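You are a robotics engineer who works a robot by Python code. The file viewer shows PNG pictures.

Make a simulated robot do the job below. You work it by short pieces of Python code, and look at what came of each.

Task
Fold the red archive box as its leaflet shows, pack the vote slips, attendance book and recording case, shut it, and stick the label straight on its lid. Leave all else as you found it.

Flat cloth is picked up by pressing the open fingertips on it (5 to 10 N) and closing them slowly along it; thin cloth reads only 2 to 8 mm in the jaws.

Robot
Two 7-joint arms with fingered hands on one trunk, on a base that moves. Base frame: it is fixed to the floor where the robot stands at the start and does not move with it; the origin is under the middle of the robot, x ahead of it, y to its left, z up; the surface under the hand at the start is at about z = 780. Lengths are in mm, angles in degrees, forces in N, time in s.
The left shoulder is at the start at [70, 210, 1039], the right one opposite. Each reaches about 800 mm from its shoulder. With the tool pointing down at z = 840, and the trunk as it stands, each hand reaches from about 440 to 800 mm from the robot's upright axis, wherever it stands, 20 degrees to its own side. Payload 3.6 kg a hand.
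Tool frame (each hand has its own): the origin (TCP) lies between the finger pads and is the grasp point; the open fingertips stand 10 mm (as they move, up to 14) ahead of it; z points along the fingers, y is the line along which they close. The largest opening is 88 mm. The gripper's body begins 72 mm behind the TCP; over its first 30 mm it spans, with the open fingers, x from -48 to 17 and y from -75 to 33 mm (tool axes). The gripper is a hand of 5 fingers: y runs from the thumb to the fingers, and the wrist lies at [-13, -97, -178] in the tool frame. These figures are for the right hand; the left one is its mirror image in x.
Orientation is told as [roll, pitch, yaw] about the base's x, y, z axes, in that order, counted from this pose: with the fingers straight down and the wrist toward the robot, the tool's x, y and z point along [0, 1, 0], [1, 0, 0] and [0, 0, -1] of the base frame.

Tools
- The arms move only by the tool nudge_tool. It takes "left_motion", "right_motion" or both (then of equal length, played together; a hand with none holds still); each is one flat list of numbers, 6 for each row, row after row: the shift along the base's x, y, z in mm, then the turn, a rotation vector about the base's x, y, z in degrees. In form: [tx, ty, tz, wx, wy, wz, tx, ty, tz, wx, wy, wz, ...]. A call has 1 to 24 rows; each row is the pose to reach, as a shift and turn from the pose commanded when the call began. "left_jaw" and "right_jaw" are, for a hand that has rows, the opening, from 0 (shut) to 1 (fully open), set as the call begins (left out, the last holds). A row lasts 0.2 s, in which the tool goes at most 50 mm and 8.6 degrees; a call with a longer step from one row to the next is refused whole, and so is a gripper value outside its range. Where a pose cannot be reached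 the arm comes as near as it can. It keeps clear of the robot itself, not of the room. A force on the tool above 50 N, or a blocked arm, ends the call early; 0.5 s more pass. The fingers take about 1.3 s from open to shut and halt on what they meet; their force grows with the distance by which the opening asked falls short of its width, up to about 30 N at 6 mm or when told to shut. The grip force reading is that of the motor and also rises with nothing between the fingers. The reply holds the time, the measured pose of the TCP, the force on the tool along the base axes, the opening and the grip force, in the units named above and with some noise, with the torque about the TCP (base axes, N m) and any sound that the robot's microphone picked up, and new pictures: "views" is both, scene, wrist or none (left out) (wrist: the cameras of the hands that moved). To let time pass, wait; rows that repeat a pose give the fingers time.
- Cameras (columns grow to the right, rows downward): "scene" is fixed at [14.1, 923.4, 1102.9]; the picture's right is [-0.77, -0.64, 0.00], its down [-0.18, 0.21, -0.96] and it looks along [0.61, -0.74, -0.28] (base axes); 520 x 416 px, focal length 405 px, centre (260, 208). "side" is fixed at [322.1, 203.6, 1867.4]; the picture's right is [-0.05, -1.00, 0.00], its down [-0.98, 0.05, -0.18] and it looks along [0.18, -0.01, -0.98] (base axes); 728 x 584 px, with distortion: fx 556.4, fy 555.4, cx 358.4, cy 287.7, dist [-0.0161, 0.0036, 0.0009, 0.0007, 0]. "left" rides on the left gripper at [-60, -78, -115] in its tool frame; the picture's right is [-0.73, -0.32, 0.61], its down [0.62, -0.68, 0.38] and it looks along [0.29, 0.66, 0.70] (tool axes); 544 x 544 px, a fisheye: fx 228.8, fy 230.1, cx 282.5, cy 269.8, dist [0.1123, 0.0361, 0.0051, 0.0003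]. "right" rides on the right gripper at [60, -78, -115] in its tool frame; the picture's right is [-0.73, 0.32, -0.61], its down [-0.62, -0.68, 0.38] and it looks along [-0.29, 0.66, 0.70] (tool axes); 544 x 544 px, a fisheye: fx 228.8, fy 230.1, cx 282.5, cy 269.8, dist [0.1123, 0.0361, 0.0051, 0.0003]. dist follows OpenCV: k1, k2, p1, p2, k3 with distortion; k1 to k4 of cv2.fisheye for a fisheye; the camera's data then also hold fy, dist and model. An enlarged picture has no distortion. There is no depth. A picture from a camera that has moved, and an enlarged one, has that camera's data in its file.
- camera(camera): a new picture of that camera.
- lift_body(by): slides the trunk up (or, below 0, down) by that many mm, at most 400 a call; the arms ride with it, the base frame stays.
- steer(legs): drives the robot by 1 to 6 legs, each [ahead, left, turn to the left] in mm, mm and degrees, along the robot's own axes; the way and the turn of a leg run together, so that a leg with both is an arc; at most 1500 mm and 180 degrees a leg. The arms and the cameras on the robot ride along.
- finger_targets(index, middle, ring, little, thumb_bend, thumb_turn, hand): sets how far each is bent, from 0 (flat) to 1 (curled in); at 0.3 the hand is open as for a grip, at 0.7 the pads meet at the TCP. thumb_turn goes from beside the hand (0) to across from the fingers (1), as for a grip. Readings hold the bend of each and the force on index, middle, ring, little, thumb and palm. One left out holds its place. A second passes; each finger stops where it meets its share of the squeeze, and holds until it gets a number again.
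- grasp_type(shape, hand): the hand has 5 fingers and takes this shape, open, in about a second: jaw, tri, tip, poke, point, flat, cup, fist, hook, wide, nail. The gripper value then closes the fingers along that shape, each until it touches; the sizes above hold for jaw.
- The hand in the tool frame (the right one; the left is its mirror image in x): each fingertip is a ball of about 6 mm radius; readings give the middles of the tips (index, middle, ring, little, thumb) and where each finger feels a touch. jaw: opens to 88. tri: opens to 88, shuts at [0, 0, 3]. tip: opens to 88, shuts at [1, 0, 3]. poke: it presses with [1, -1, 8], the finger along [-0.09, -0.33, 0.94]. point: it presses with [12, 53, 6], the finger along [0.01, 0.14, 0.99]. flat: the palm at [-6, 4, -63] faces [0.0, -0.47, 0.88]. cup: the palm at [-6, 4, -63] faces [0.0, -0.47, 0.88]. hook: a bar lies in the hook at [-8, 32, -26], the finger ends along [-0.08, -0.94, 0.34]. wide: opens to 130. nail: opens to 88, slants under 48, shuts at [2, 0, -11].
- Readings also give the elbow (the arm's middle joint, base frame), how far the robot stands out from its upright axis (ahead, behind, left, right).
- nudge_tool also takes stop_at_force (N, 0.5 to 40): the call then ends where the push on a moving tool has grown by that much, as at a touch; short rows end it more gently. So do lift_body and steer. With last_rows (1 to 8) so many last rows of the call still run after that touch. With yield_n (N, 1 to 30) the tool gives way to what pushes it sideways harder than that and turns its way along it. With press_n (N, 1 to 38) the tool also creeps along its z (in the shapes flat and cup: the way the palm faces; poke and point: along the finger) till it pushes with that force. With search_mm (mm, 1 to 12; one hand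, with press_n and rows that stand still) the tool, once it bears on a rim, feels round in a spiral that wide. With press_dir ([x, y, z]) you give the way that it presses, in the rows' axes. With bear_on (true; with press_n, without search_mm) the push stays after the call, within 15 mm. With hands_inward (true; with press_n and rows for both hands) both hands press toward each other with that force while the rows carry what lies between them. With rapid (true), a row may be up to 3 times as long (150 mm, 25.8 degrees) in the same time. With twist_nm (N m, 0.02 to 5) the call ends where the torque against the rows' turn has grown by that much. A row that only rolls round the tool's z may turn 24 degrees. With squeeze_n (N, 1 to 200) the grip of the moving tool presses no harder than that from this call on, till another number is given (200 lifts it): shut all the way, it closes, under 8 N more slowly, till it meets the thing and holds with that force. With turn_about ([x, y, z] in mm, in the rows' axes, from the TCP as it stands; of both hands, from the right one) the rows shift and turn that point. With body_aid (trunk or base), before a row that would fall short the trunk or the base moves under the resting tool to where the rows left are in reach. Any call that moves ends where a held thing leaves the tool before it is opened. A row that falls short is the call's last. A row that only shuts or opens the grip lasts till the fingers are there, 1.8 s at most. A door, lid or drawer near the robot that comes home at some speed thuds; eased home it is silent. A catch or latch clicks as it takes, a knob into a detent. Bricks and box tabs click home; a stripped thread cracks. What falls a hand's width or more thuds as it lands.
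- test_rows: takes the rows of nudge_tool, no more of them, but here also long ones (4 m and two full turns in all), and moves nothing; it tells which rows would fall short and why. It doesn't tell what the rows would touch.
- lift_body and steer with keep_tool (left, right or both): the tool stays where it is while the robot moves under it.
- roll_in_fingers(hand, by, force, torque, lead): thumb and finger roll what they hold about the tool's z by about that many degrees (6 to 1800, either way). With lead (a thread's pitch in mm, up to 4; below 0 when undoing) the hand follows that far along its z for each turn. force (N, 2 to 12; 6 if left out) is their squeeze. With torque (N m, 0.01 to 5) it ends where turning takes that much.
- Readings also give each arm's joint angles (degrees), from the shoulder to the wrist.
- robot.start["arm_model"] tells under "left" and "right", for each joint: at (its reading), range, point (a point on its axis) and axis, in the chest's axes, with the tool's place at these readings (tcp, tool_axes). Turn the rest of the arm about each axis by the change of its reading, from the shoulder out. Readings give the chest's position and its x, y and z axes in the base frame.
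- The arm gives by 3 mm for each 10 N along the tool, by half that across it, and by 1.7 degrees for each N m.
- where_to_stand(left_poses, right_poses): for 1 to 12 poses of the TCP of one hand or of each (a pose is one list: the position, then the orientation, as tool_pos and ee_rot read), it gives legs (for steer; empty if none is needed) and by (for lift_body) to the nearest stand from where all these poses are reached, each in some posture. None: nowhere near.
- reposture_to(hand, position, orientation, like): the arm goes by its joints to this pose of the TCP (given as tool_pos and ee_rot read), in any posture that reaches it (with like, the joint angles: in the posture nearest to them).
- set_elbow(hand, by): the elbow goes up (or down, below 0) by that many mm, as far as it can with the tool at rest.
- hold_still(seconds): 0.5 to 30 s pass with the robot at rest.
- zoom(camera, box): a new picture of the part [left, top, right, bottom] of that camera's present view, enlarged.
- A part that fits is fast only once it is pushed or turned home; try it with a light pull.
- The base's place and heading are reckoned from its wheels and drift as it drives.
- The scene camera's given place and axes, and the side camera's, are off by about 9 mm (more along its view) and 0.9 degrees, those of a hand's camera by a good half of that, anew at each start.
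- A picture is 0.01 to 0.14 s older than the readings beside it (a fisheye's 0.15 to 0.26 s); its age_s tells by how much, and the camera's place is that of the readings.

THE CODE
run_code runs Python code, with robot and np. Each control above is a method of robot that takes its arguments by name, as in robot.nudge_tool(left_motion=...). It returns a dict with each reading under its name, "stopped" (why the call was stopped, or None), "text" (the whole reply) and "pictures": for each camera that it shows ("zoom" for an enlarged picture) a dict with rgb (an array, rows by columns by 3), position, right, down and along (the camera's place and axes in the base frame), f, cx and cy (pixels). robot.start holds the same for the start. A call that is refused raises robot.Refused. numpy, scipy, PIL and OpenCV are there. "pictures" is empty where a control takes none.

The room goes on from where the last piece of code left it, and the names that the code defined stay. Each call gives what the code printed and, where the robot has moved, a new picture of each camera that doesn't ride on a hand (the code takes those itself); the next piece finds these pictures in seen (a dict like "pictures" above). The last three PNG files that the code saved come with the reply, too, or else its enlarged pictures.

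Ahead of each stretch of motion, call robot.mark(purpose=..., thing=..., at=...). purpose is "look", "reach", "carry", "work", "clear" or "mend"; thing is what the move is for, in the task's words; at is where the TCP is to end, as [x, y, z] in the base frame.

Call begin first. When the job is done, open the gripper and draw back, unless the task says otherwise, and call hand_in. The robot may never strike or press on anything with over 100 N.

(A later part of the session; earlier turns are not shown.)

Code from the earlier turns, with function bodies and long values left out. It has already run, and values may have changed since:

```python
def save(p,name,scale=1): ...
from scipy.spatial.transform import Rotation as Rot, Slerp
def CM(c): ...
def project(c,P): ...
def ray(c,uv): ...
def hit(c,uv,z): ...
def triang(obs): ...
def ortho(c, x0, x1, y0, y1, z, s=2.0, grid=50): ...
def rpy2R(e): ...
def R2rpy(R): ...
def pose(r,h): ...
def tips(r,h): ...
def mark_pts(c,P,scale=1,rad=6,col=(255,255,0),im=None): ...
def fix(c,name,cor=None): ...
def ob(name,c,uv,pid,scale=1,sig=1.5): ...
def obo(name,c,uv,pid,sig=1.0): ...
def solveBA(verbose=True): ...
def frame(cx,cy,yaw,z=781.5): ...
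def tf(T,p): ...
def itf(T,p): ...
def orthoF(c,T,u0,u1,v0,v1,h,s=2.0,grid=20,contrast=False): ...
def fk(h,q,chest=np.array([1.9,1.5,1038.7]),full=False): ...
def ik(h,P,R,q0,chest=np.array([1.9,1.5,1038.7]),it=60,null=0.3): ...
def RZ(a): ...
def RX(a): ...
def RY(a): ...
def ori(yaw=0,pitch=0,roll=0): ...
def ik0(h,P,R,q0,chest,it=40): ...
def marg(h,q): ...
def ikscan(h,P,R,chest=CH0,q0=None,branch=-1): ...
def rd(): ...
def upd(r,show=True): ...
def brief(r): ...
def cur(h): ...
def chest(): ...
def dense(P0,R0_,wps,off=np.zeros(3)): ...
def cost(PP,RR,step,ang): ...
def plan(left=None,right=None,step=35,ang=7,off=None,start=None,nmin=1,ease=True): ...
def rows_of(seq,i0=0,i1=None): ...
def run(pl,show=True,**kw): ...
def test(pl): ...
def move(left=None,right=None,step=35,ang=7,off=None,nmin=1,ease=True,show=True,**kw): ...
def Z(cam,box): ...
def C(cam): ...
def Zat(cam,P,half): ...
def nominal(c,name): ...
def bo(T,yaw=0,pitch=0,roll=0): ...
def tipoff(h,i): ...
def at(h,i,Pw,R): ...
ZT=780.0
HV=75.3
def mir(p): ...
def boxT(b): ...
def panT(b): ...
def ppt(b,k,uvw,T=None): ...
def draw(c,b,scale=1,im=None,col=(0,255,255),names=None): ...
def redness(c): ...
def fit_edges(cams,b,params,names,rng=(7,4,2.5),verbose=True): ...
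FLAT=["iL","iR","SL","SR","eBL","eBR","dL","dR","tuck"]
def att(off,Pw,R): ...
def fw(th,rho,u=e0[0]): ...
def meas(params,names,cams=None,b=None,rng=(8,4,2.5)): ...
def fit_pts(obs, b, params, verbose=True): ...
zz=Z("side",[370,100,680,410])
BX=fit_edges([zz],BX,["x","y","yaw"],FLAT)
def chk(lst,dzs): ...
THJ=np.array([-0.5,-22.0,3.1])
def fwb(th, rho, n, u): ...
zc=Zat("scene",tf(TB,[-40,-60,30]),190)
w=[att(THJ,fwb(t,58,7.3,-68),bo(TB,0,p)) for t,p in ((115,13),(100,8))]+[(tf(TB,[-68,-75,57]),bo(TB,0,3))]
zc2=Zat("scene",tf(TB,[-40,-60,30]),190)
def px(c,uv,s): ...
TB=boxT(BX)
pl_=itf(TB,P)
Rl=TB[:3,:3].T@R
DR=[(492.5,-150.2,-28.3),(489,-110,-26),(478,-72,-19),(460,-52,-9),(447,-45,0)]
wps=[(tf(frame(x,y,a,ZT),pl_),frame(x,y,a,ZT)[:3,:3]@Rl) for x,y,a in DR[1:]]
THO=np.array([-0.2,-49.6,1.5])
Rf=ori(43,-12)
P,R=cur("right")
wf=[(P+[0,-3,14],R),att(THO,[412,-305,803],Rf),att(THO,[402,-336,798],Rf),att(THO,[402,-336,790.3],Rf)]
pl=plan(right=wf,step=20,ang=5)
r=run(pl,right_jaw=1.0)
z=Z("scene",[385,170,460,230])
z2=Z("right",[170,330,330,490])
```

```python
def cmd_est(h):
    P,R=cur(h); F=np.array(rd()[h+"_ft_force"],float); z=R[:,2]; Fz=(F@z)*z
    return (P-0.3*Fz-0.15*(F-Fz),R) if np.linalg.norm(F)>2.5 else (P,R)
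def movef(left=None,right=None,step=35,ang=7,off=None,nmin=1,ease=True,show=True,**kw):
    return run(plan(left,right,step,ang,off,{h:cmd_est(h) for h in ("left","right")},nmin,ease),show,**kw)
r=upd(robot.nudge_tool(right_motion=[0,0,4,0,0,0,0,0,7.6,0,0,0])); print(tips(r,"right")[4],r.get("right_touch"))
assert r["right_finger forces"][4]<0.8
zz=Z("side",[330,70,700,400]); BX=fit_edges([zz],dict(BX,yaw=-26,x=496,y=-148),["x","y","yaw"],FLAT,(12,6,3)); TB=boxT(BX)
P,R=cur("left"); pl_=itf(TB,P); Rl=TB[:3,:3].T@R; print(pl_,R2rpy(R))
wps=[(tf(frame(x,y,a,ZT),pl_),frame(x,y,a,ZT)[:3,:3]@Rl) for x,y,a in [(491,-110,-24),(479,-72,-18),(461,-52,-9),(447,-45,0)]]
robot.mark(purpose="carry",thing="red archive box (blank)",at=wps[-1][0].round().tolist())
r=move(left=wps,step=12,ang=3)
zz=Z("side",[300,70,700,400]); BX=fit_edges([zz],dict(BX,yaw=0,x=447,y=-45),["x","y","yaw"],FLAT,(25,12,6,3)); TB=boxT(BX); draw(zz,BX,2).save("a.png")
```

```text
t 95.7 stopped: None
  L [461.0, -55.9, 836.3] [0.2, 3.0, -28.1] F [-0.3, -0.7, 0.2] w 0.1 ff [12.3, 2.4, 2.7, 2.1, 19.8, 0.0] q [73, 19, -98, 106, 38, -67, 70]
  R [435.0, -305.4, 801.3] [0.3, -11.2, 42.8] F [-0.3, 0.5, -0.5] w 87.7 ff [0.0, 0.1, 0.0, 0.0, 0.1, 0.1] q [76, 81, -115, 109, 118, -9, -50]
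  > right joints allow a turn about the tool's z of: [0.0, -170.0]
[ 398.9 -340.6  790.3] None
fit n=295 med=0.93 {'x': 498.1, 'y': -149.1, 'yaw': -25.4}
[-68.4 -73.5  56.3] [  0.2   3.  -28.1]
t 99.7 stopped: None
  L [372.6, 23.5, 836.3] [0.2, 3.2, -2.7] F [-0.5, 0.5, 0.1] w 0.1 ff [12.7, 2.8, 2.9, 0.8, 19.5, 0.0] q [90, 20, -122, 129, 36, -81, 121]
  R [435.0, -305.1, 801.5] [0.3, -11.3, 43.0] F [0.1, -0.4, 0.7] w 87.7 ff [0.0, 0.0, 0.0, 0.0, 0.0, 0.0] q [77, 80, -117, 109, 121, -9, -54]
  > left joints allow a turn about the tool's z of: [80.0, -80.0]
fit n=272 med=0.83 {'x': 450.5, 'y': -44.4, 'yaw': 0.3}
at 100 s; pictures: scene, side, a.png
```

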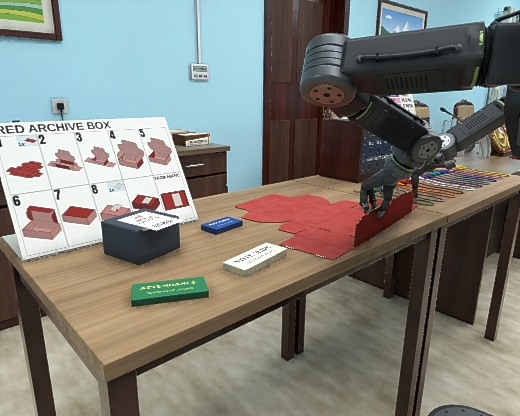

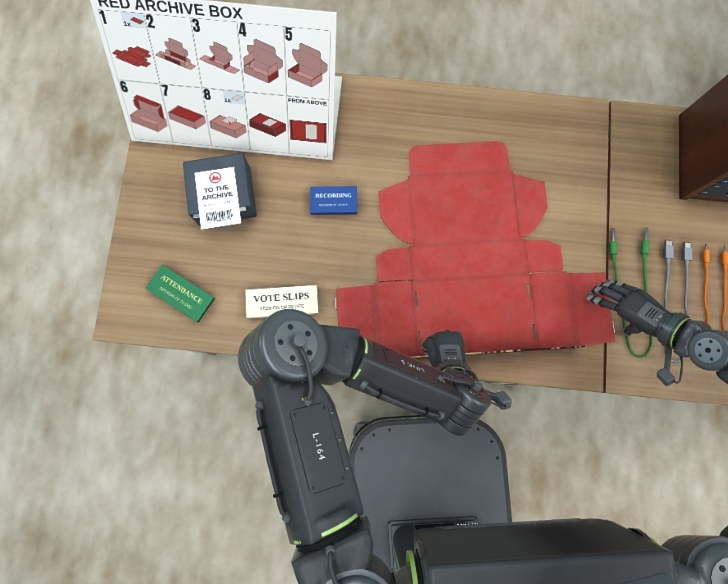

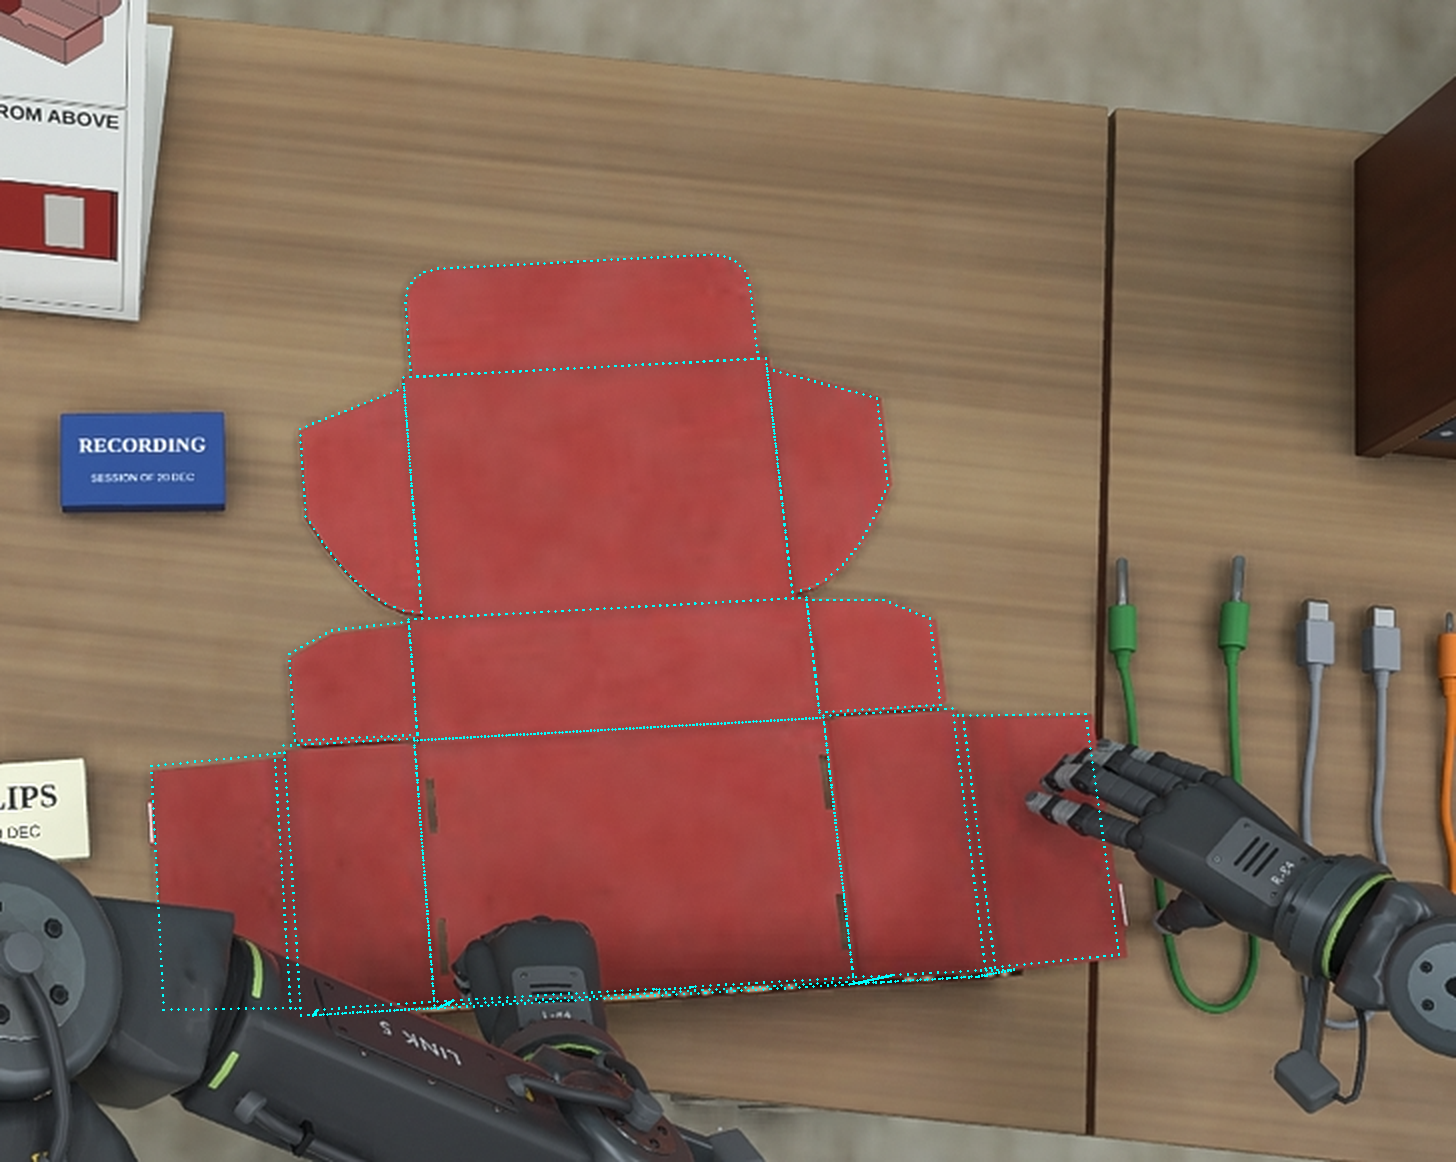

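```python
P,R=cur("right")
Pw=tf(TB,[285,205,75]); Rw=bo(TB,68,0)
robot.mark(purpose="reach",thing="red archive box: back wall and lid",at=Pw.round().tolist())
pl=plan(right=[(P+[0,0,25],R),(P+[60,-5,60],ori(52,-6)),(Pw,Rw)],step=35); test(pl)
run(pl,show=False)
r=upd(robot.finger_targets(hand="right",index=0,middle=0.92,ring=0.92,little=0.92,thumb_bend=0.15,thumb_turn=0.0)); print(r["right_fingertips"],r["right_bend"])
z=Zat("scene",cur("right")[0]+[0,30,30],110); mark_pts(z,tips(r,"right"),2).save("a.png")
z2=Zat("side",cur("right")[0],130); mark_pts(z2,tips(r,"right"),1.5).save("b.png")
z3=C("right"); mark_pts(z3,tips(r,"right"),2).save("c.png")
```

```text
right hand would fall short: row 9 (row 9: the arm is stretched; short by 12.0 mm and 1.0 degrees; the last pose is in reach with the trunk moved by -100.0 mm; with body_aid the robot looks for a place from which the rows are in reach)
right fingertips at the last pose, as now bent (base frame): [[671.0, -280.0, 853.0], [684.0, -285.0, 852.0], [698.0, -290.0, 855.0], [709.0, -296.0, 871.0], [639.0, -374.0, 854.0]]
t 103.9 stopped: None
  L [372.6, 23.8, 836.5] [0.2, 3.2, -2.7] F [-0.3, -0.4, -0.3] w 0.1 ff [13.0, 2.7, 2.4, 1.7, 19.7, 0.0] q [90, 19, -122, 129, 36, -81, 122]
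  R [645.5, -327.0, 854.3] [0.0, -0.6, 66.9] F [0.2, -0.5, -0.4] w 124.1 ff [0.0, 0.1, 0.0, 0.0, 0.0, 0.0] q [77, 27, -98, 14, 140, -73, -92]
[[9.2, 70.7, -11.3], [-7.7, -11.4, -19.5], [-20.2, -11.6, -18.1], [-30.7, -8.0, -17.9], [64.6, -53.9, -27.3]] [0.09, 0.83, 0.81, 0.78, 0.18, 0.46]
at 104 s; pictures: scene, side, a.png, b.png, c.png
```

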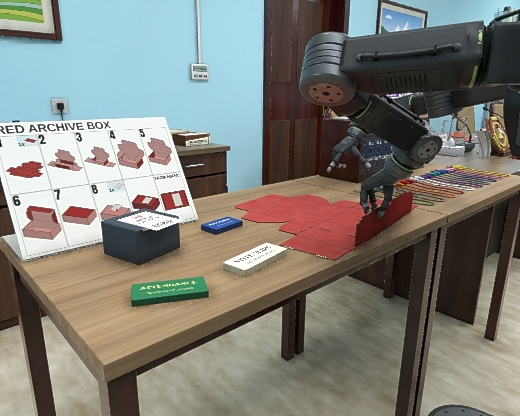

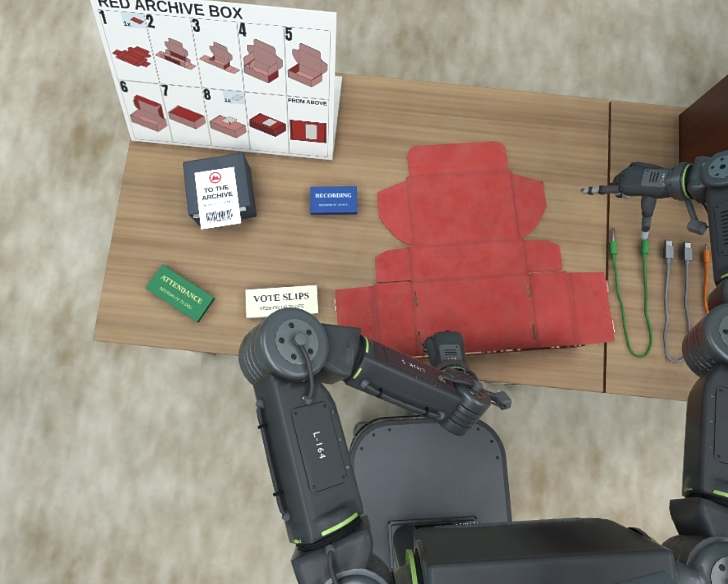

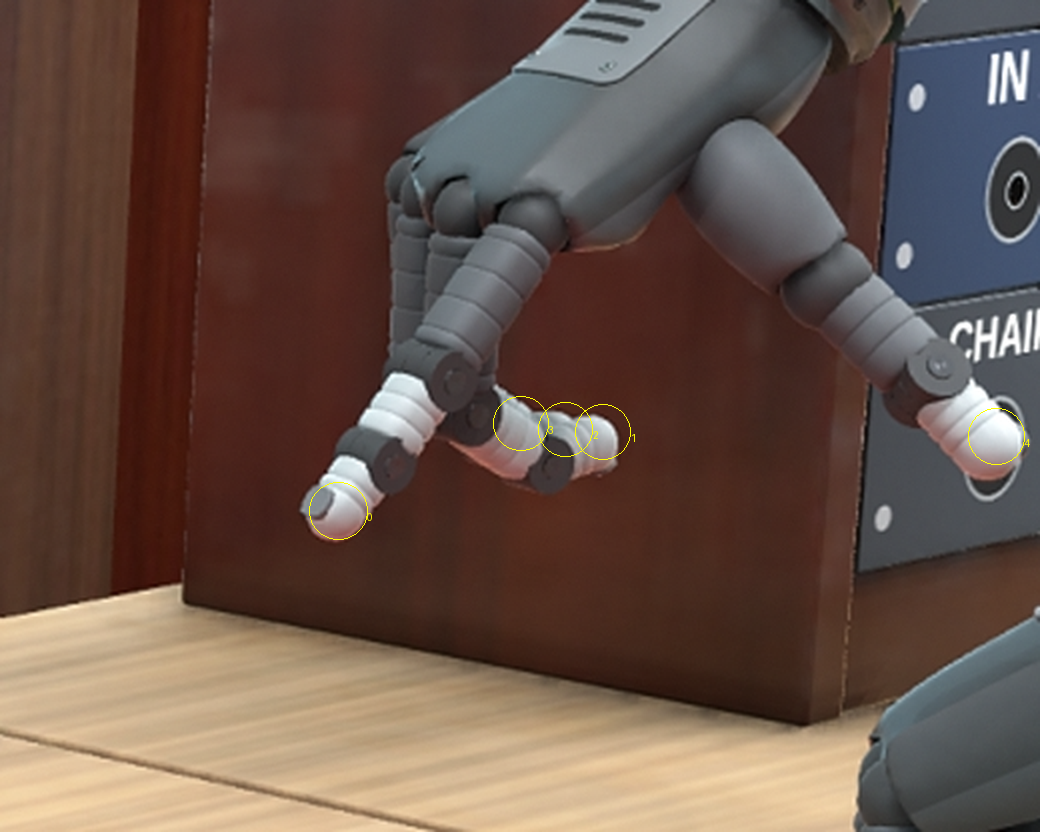

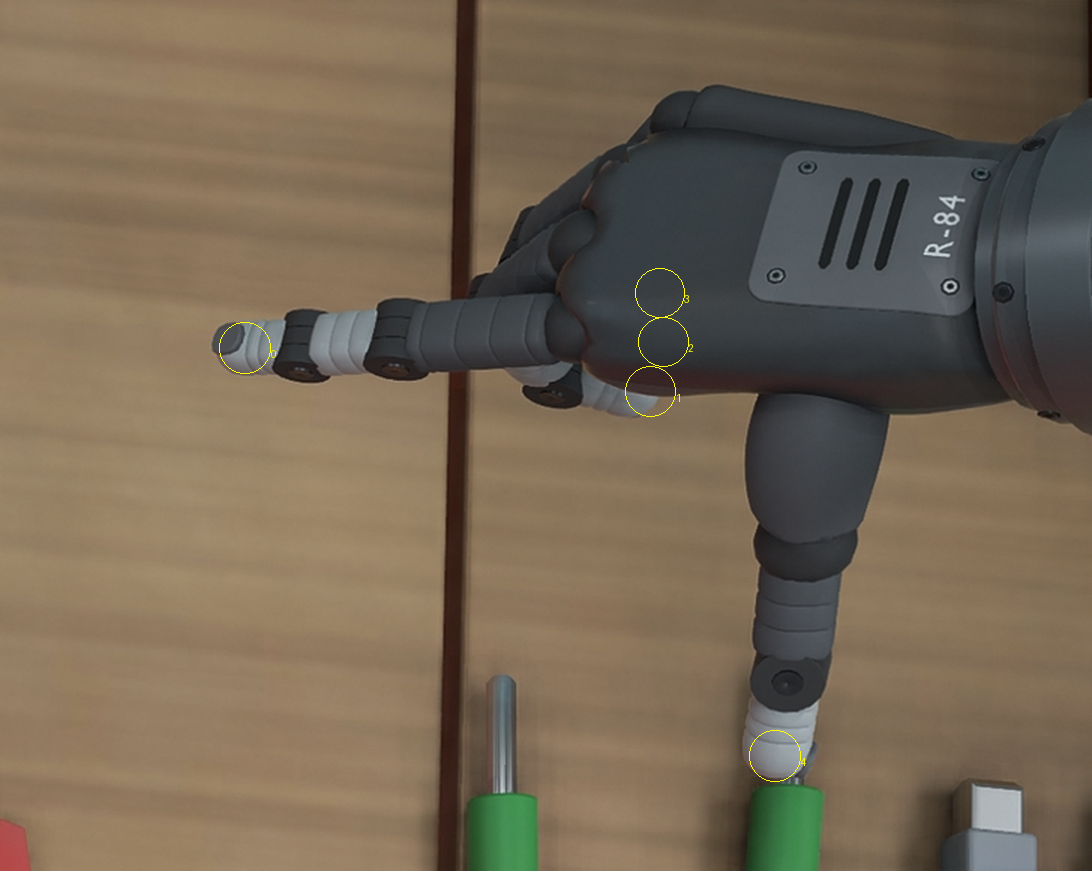

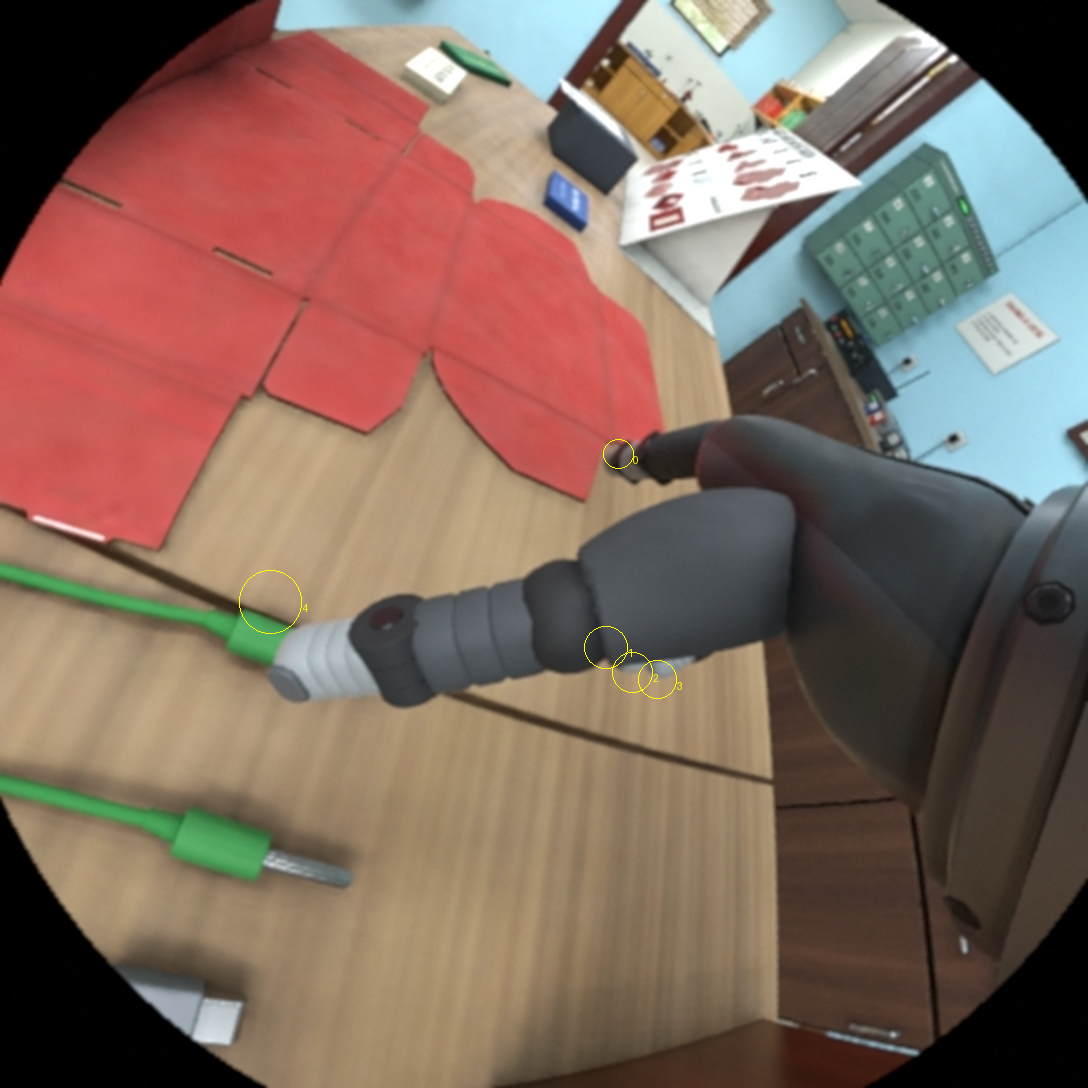

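```python
def test(pl,must=True):
    a={}
    for h,seq in pl.items():
        n=len(seq)-1; idx=[0]+sorted(set(np.round(np.linspace(1,n,min(n,24))).astype(int)))
        a[h+"_motion"]=rows_of([seq[i] for i in idx])
    t=robot.test_rows(**a)["text"]; ok=t.startswith("every row is in reach")
    if not ok:
        print("TEST:",t.split("\n")[0])
        if must: raise RuntimeError("out of reach, nothing moved")
    return ok
def go(left=None,right=None,step=35,ang=7,off=None,nmin=1,ease=True,show=True,free=True,**kw):
    st={h:cmd_est(h) for h in ("left","right")} if free else None
    pl=plan(left,right,step,ang,off,st,nmin,ease); test(pl); return run(pl,show,**kw)
r=upd(robot.hold_still(seconds=0.5)); print(r["right_fingertips"],r["right_bend"])
IP=tipoff("right",0)
def bw(th,rho,n,u): # point at radius rho from the back crease, n behind the mid-plane
    a=np.radians(th); return tf(TB,[u,HV+rho*np.cos(a)+n*np.sin(a),1.5+rho*np.sin(a)-n*np.cos(a)])
lst=[("right","under y%d"%y,att(IP,tf(TB,[155,232,8]),bo(TB,y,0))) for y in (45,55,65)]+[("right","th%d"%t,att(IP,bw(t,165,8,155),bo(TB,y,0))) for t,y in ((45,60),(90,70),(128,80))]
chk(lst,(60,120))
print(hit(zz,px(zz,(1355,457),2),ZT),hit(zz,px(zz,(1355,160),2),ZT))
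```

```text
t 104.4 stopped: None
  L [372.6, 23.8, 836.5] [0.2, 3.2, -2.7] F [1.0, 0.4, 0.1] w 0.1 ff [13.1, 2.9, 2.4, 1.2, 19.5, 0.0] q [90, 19, -122, 129, 36, -81, 122]
  R [645.5, -326.9, 854.3] [0.0, -0.6, 66.9] F [-0.5, 0.0, 0.3] w 130.6 ff [0.0, 0.1, 0.0, 0.1, 0.0, 0.2] q [77, 27, -98, 14, 140, -73, -92]
[[10.4, 78.2, -18.4], [-8.0, -13.3, -30.6], [-20.3, -16.2, -30.3], [-29.0, -12.3, -24.4], [80.4, -44.8, -45.8]] [0.01, 0.89, 0.87, 0.82, 0.26, 0.24]
trunk 60
   right under y45 [ 636. -261.  770.] ([74, 43, -92, 61, 110, -42, -40], 39)
   right under y55 [ 647. -268.  770.] ([74, 37, -89, 46, 120, -52, -61], 29)
   right under y65 [ 660. -274.  770.] None
   right th45 [ 619. -272.  874.] ([91, 47, -103, 65, 126, -56, -56], 25)
   right th90 [ 518. -276.  928.] ([115, 62, -122, 92, 132, -56, -57], 25)
   right th128 [ 428. -278.  898.] ([111, 77, -118, 110, 124, -59, -60], 22)
trunk 120
   right under y45 [ 636. -261.  770.] ([68, 38, -91, 51, 115, -39, -50], 42)
   right under y55 [ 647. -268.  770.] ([69, 29, -93, 31, 130, -50, -74], 29)
   right under y65 [ 660. -274.  770.] None
   right th45 [ 619. -272.  874.] ([78, 46, -90, 61, 118, -55, -58], 26)
   right th90 [ 518. -276.  928.] ([103, 62, -118, 91, 129, -50, -60], 29)
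   right th128 [ 428. -278.  898.] ([104, 74, -122, 108, 123, -51, -66], 25)
[ 666.9 -492.6  780. ] [ 854.2 -522.1  780. ]
at 104 s; pictures: scene, side
```

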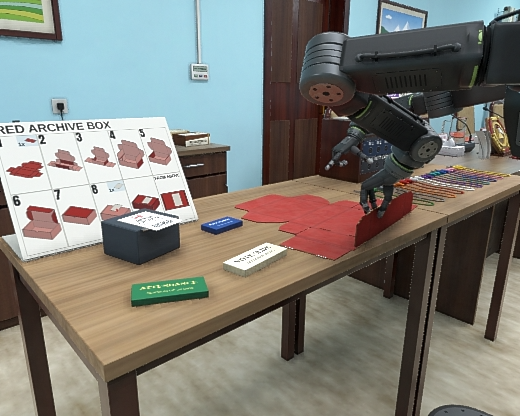

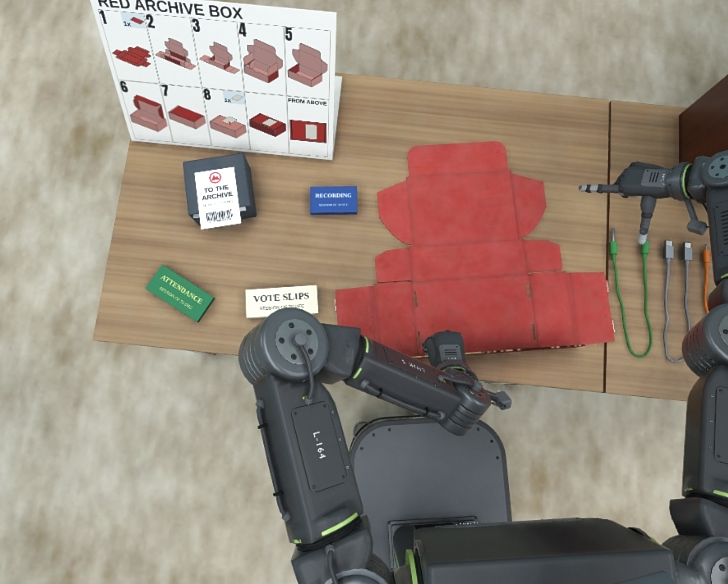

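```python
P,R=cur("left")
piv=tf(TB,[0,360,0]); tilt=Rot.from_rotvec(-TB[:3,0]*np.radians(8.0)).as_matrix()
Pl=piv+tilt@(P-piv); Pl[0]=P[0]+4; Rl_=tilt@R
print(P,Pl,R2rpy(Rl_))
Rw=bo(TB,55,0)
wr=[att(IP,tf(TB,[195,222,40]),bo(TB,58,0)),att(IP,tf(TB,[185,222,9]),Rw)]
PL0=(P.copy(),R.copy())
robot.mark(purpose="work",thing="red archive box: tip it up to get under the lid",at=Pl.round().tolist())
r=go(left=[(Pl,Rl_)],right=wr,step=16,ang=4,off={"right":IP})
print(itf(TB,tips(r,"right")),r["right_bend"])
z=Zat("scene",tf(TB,[0,150,20]),260); save(z,"a.png",2)
z3=Z("right",[170,120,400,350]); mark_pts(z3,tips(r,"right")[:1],2).save("b.png")
```

```text
[372.6  23.8 836.5] [376.6  23.9 896.9] [-0.2 11.2 -2.8]
t 107.2 stopped: None
  L [377.4, 23.6, 896.2] [-0.1, 10.9, -2.8] F [-0.1, -0.2, -0.3] w 0.1 ff [13.2, 2.7, 2.2, 0.9, 19.0, 0.1] q [105, 21, -120, 130, 58, -71, 115]
  R [636.0, -296.9, 773.4] [-0.2, 0.2, 55.7] F [-0.8, -0.9, 0.3] w 134.8 ff [0.1, 0.0, 0.1, 0.0, 0.0, 0.0] q [70, 34, -97, 36, 135, -49, -76]
  > left joints allow a turn about the tool's z of: [60.0, -120.0]
  > right joints allow a turn about the tool's z of: [30.0, 0.0]
[[180.6 221.2  12.7]
 [266.8 184.4  29. ]
 [275.6 193.5  34.7]
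 [279.  200.2  38.9]
 [230.4  91.6  66. ]] [0.0, 0.92, 0.92, 0.92, 0.02, 0.02]
at 107 s; pictures: scene, side, a.png, b.png
```

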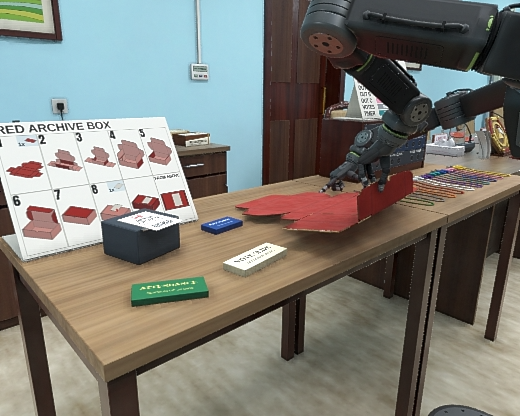

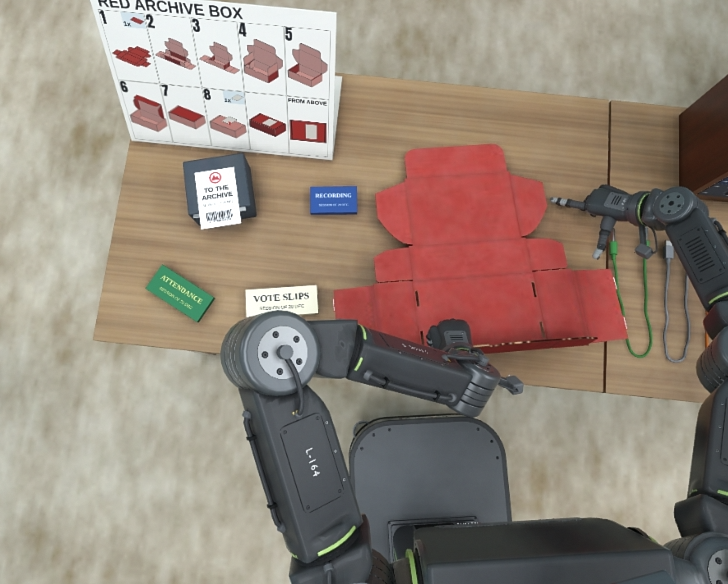

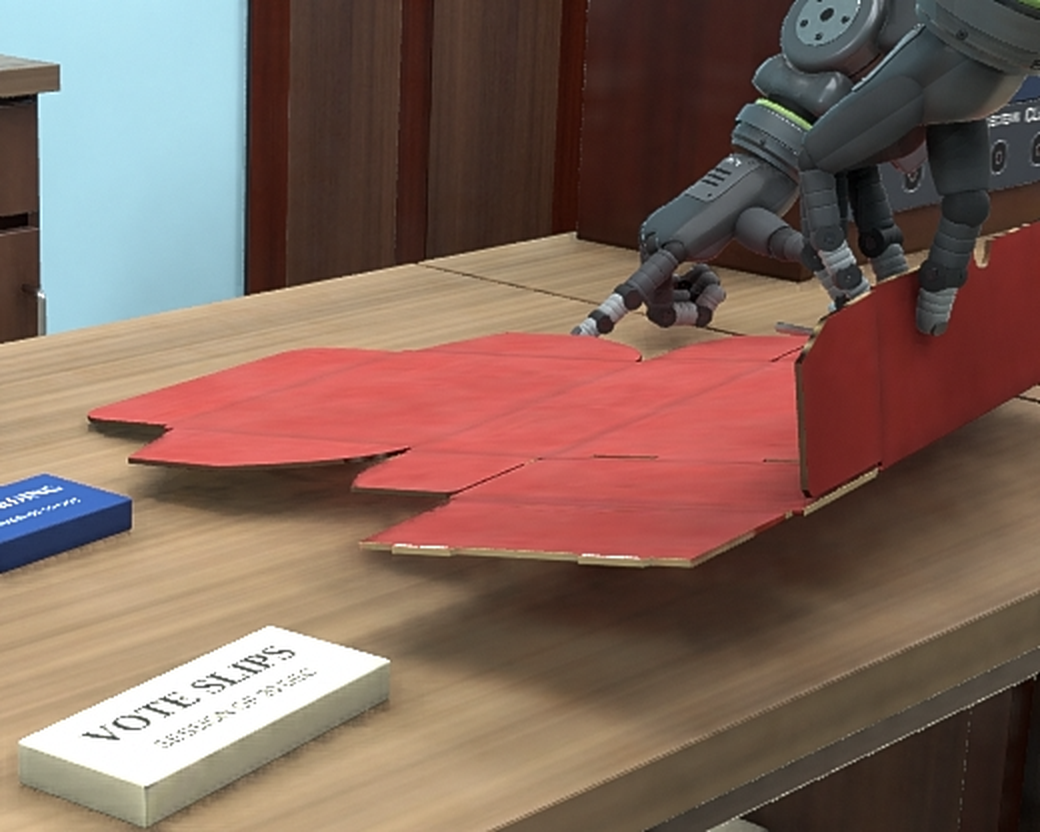

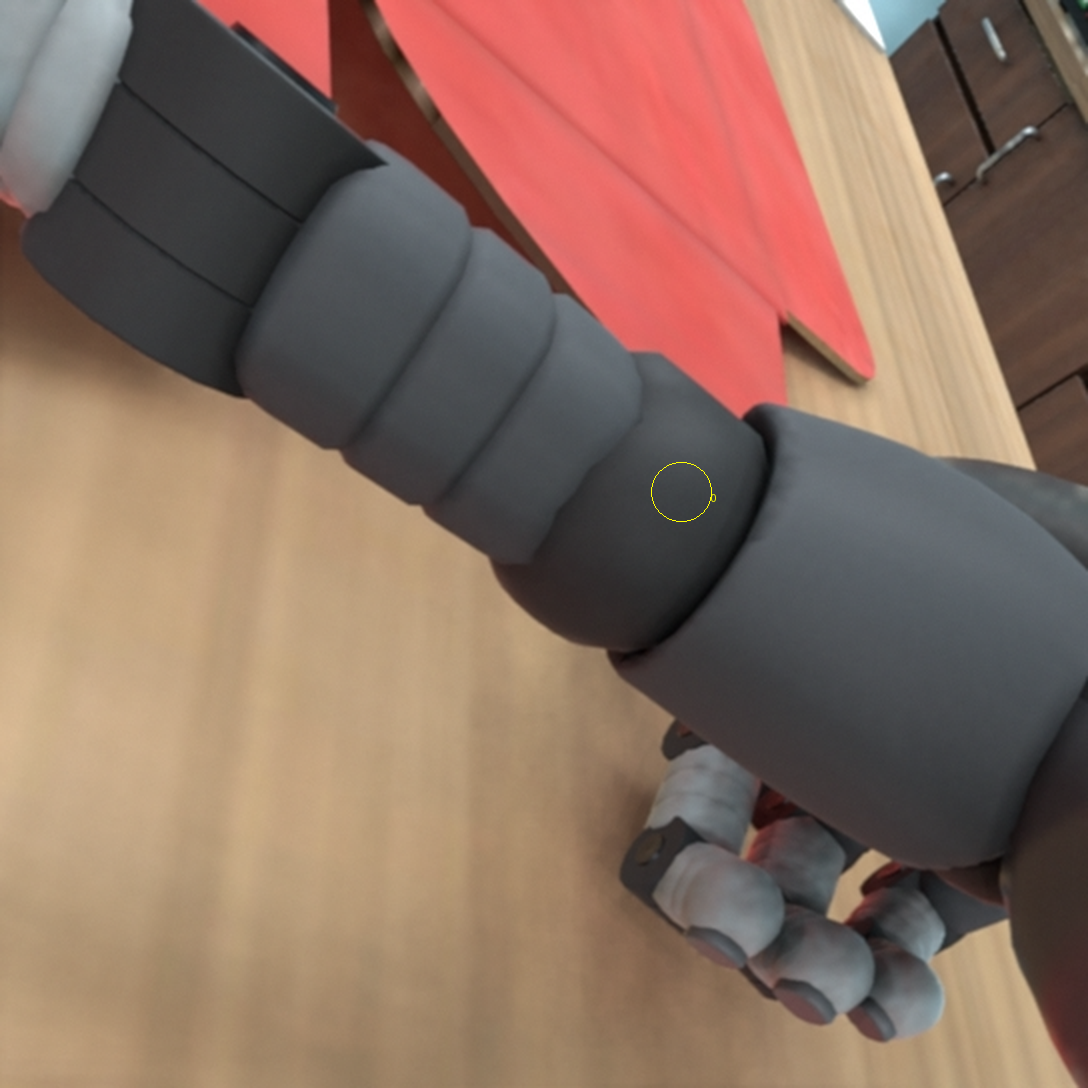

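```python
IP=tipoff("right",0); print(rd()["right_fingertips"])
Rw=bo(TB,55,0)
robot.mark(purpose="reach",thing="red archive box: lid's right flap",at=att(IP,tf(TB,[154,238,9]),Rw)[0].round().tolist())
r=go(right=[att(IP,tf(TB,[174,226,8.5]),Rw),att(IP,tf(TB,[154,238,8.5]),Rw)],step=8,off={"right":IP})
print(itf(TB,tips(r,"right"))[0],r.get("right_touch"))
z=Zat("side",tf(TB,[160,230,10]),100); mark_pts(z,tips(r,"right")[:1],1.3).save("a.png")
```

```text
[[10.8, 80.8, -19.6], [-7.8, -11.1, -35.5], [-20.3, -13.2, -41.2], [-27.8, -12.2, -45.4], [89.1, -33.9, -72.8]]
t 109.0 stopped: None
  L [377.4, 23.7, 896.3] [-0.2, 10.9, -2.7] F [0.5, -1.1, -0.1] w 0.1 ff [14.3, 2.5, 1.6, 0.4, 18.5, 0.0] q [105, 21, -120, 130, 58, -71, 115]
  R [652.9, -271.4, 769.4] [-0.1, 0.2, 55.1] F [-0.4, 0.7, 0.5] w 135.4 ff [0.0, 0.0, 0.1, 0.1, 0.0, 0.0] q [69, 26, -95, 25, 135, -52, -78]
  > right joints allow a turn about the tool's z of: [30.0, 0.0]
[149.5 241.   18.7] None
at 109 s; pictures: scene, side, a.png
```

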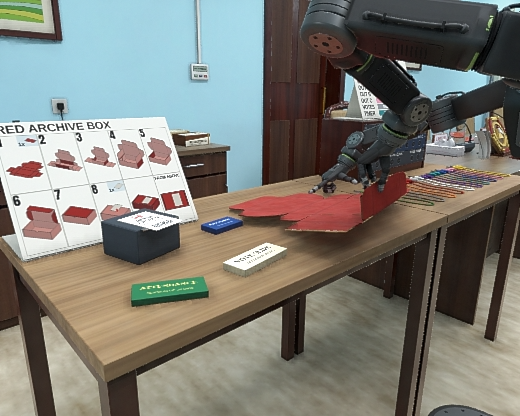

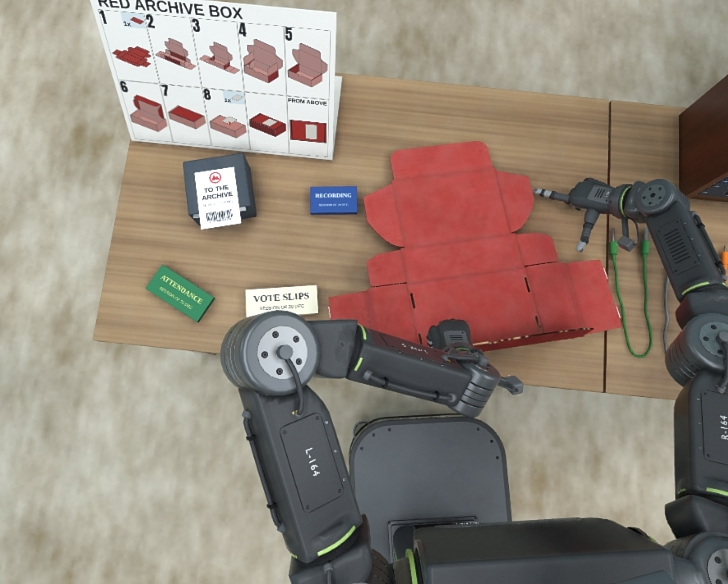

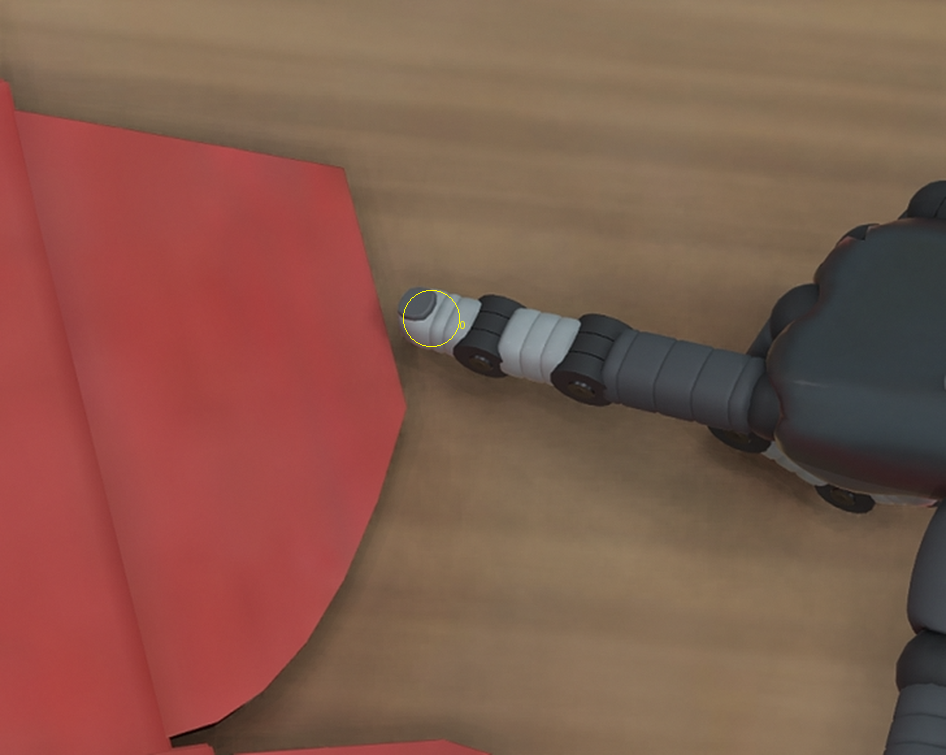

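```python
print(rd()["right_fingertips"],rd()["right_bend"])
r=upd(robot.hold_still(seconds=0.5)); print(r["right_fingertips"],r["right_bend"]); print(itf(TB,tips(r,"right")))
zsd=Z("side",[330,110,660,375]); save(zsd,"a.png",2)
zsc=Zat("scene",tf(TB,[0,200,20]),220); mark_pts(zsc,tips(r,"right")[:1],2).save("b.png")
z4=Zat("scene",tips(r,"right")[0],70); mark_pts(z4,tips(r,"right")[:1],2).save("c.png")
```

```text
[[12.7, 86.9, -29.6], [-7.8, -11.1, -35.5], [-20.3, -13.2, -41.2], [-27.8, -12.2, -45.4], [89.1, -33.9, -72.8]] [0.0, 0.92, 0.92, 0.92, 0.02, 0.02]
t 109.5 stopped: None
  L [377.5, 23.8, 896.0] [-0.2, 11.0, -2.9] F [-0.6, -0.3, -0.2] w 0.1 ff [14.7, 2.2, 1.5, 0.3, 18.7, 0.0] q [105, 21, -120, 130, 58, -71, 115]
  R [653.0, -271.4, 769.4] [-0.1, 0.2, 55.1] F [0.8, -0.2, 0.1] w 134.7 ff [0.1, 0.1, 0.0, 0.0, 0.0, 0.0] q [69, 26, -95, 25, 135, -52, -78]
[[10.4, 81.1, -22.1], [-7.8, -11.1, -35.5], [-20.3, -13.2, -41.2], [-27.8, -12.2, -45.4], [89.1, -33.9, -72.8]] [0.0, 0.92, 0.92, 0.92, 0.02, 0.02]
[[155.6 239.6  11.2]
 [241.4 201.4  25. ]
 [250.3 210.4  30.7]
 [253.8 217.1  34.9]
 [204.1 109.1  62.2]]
at 110 s; pictures: scene, side, a.png, b.png, c.png
```

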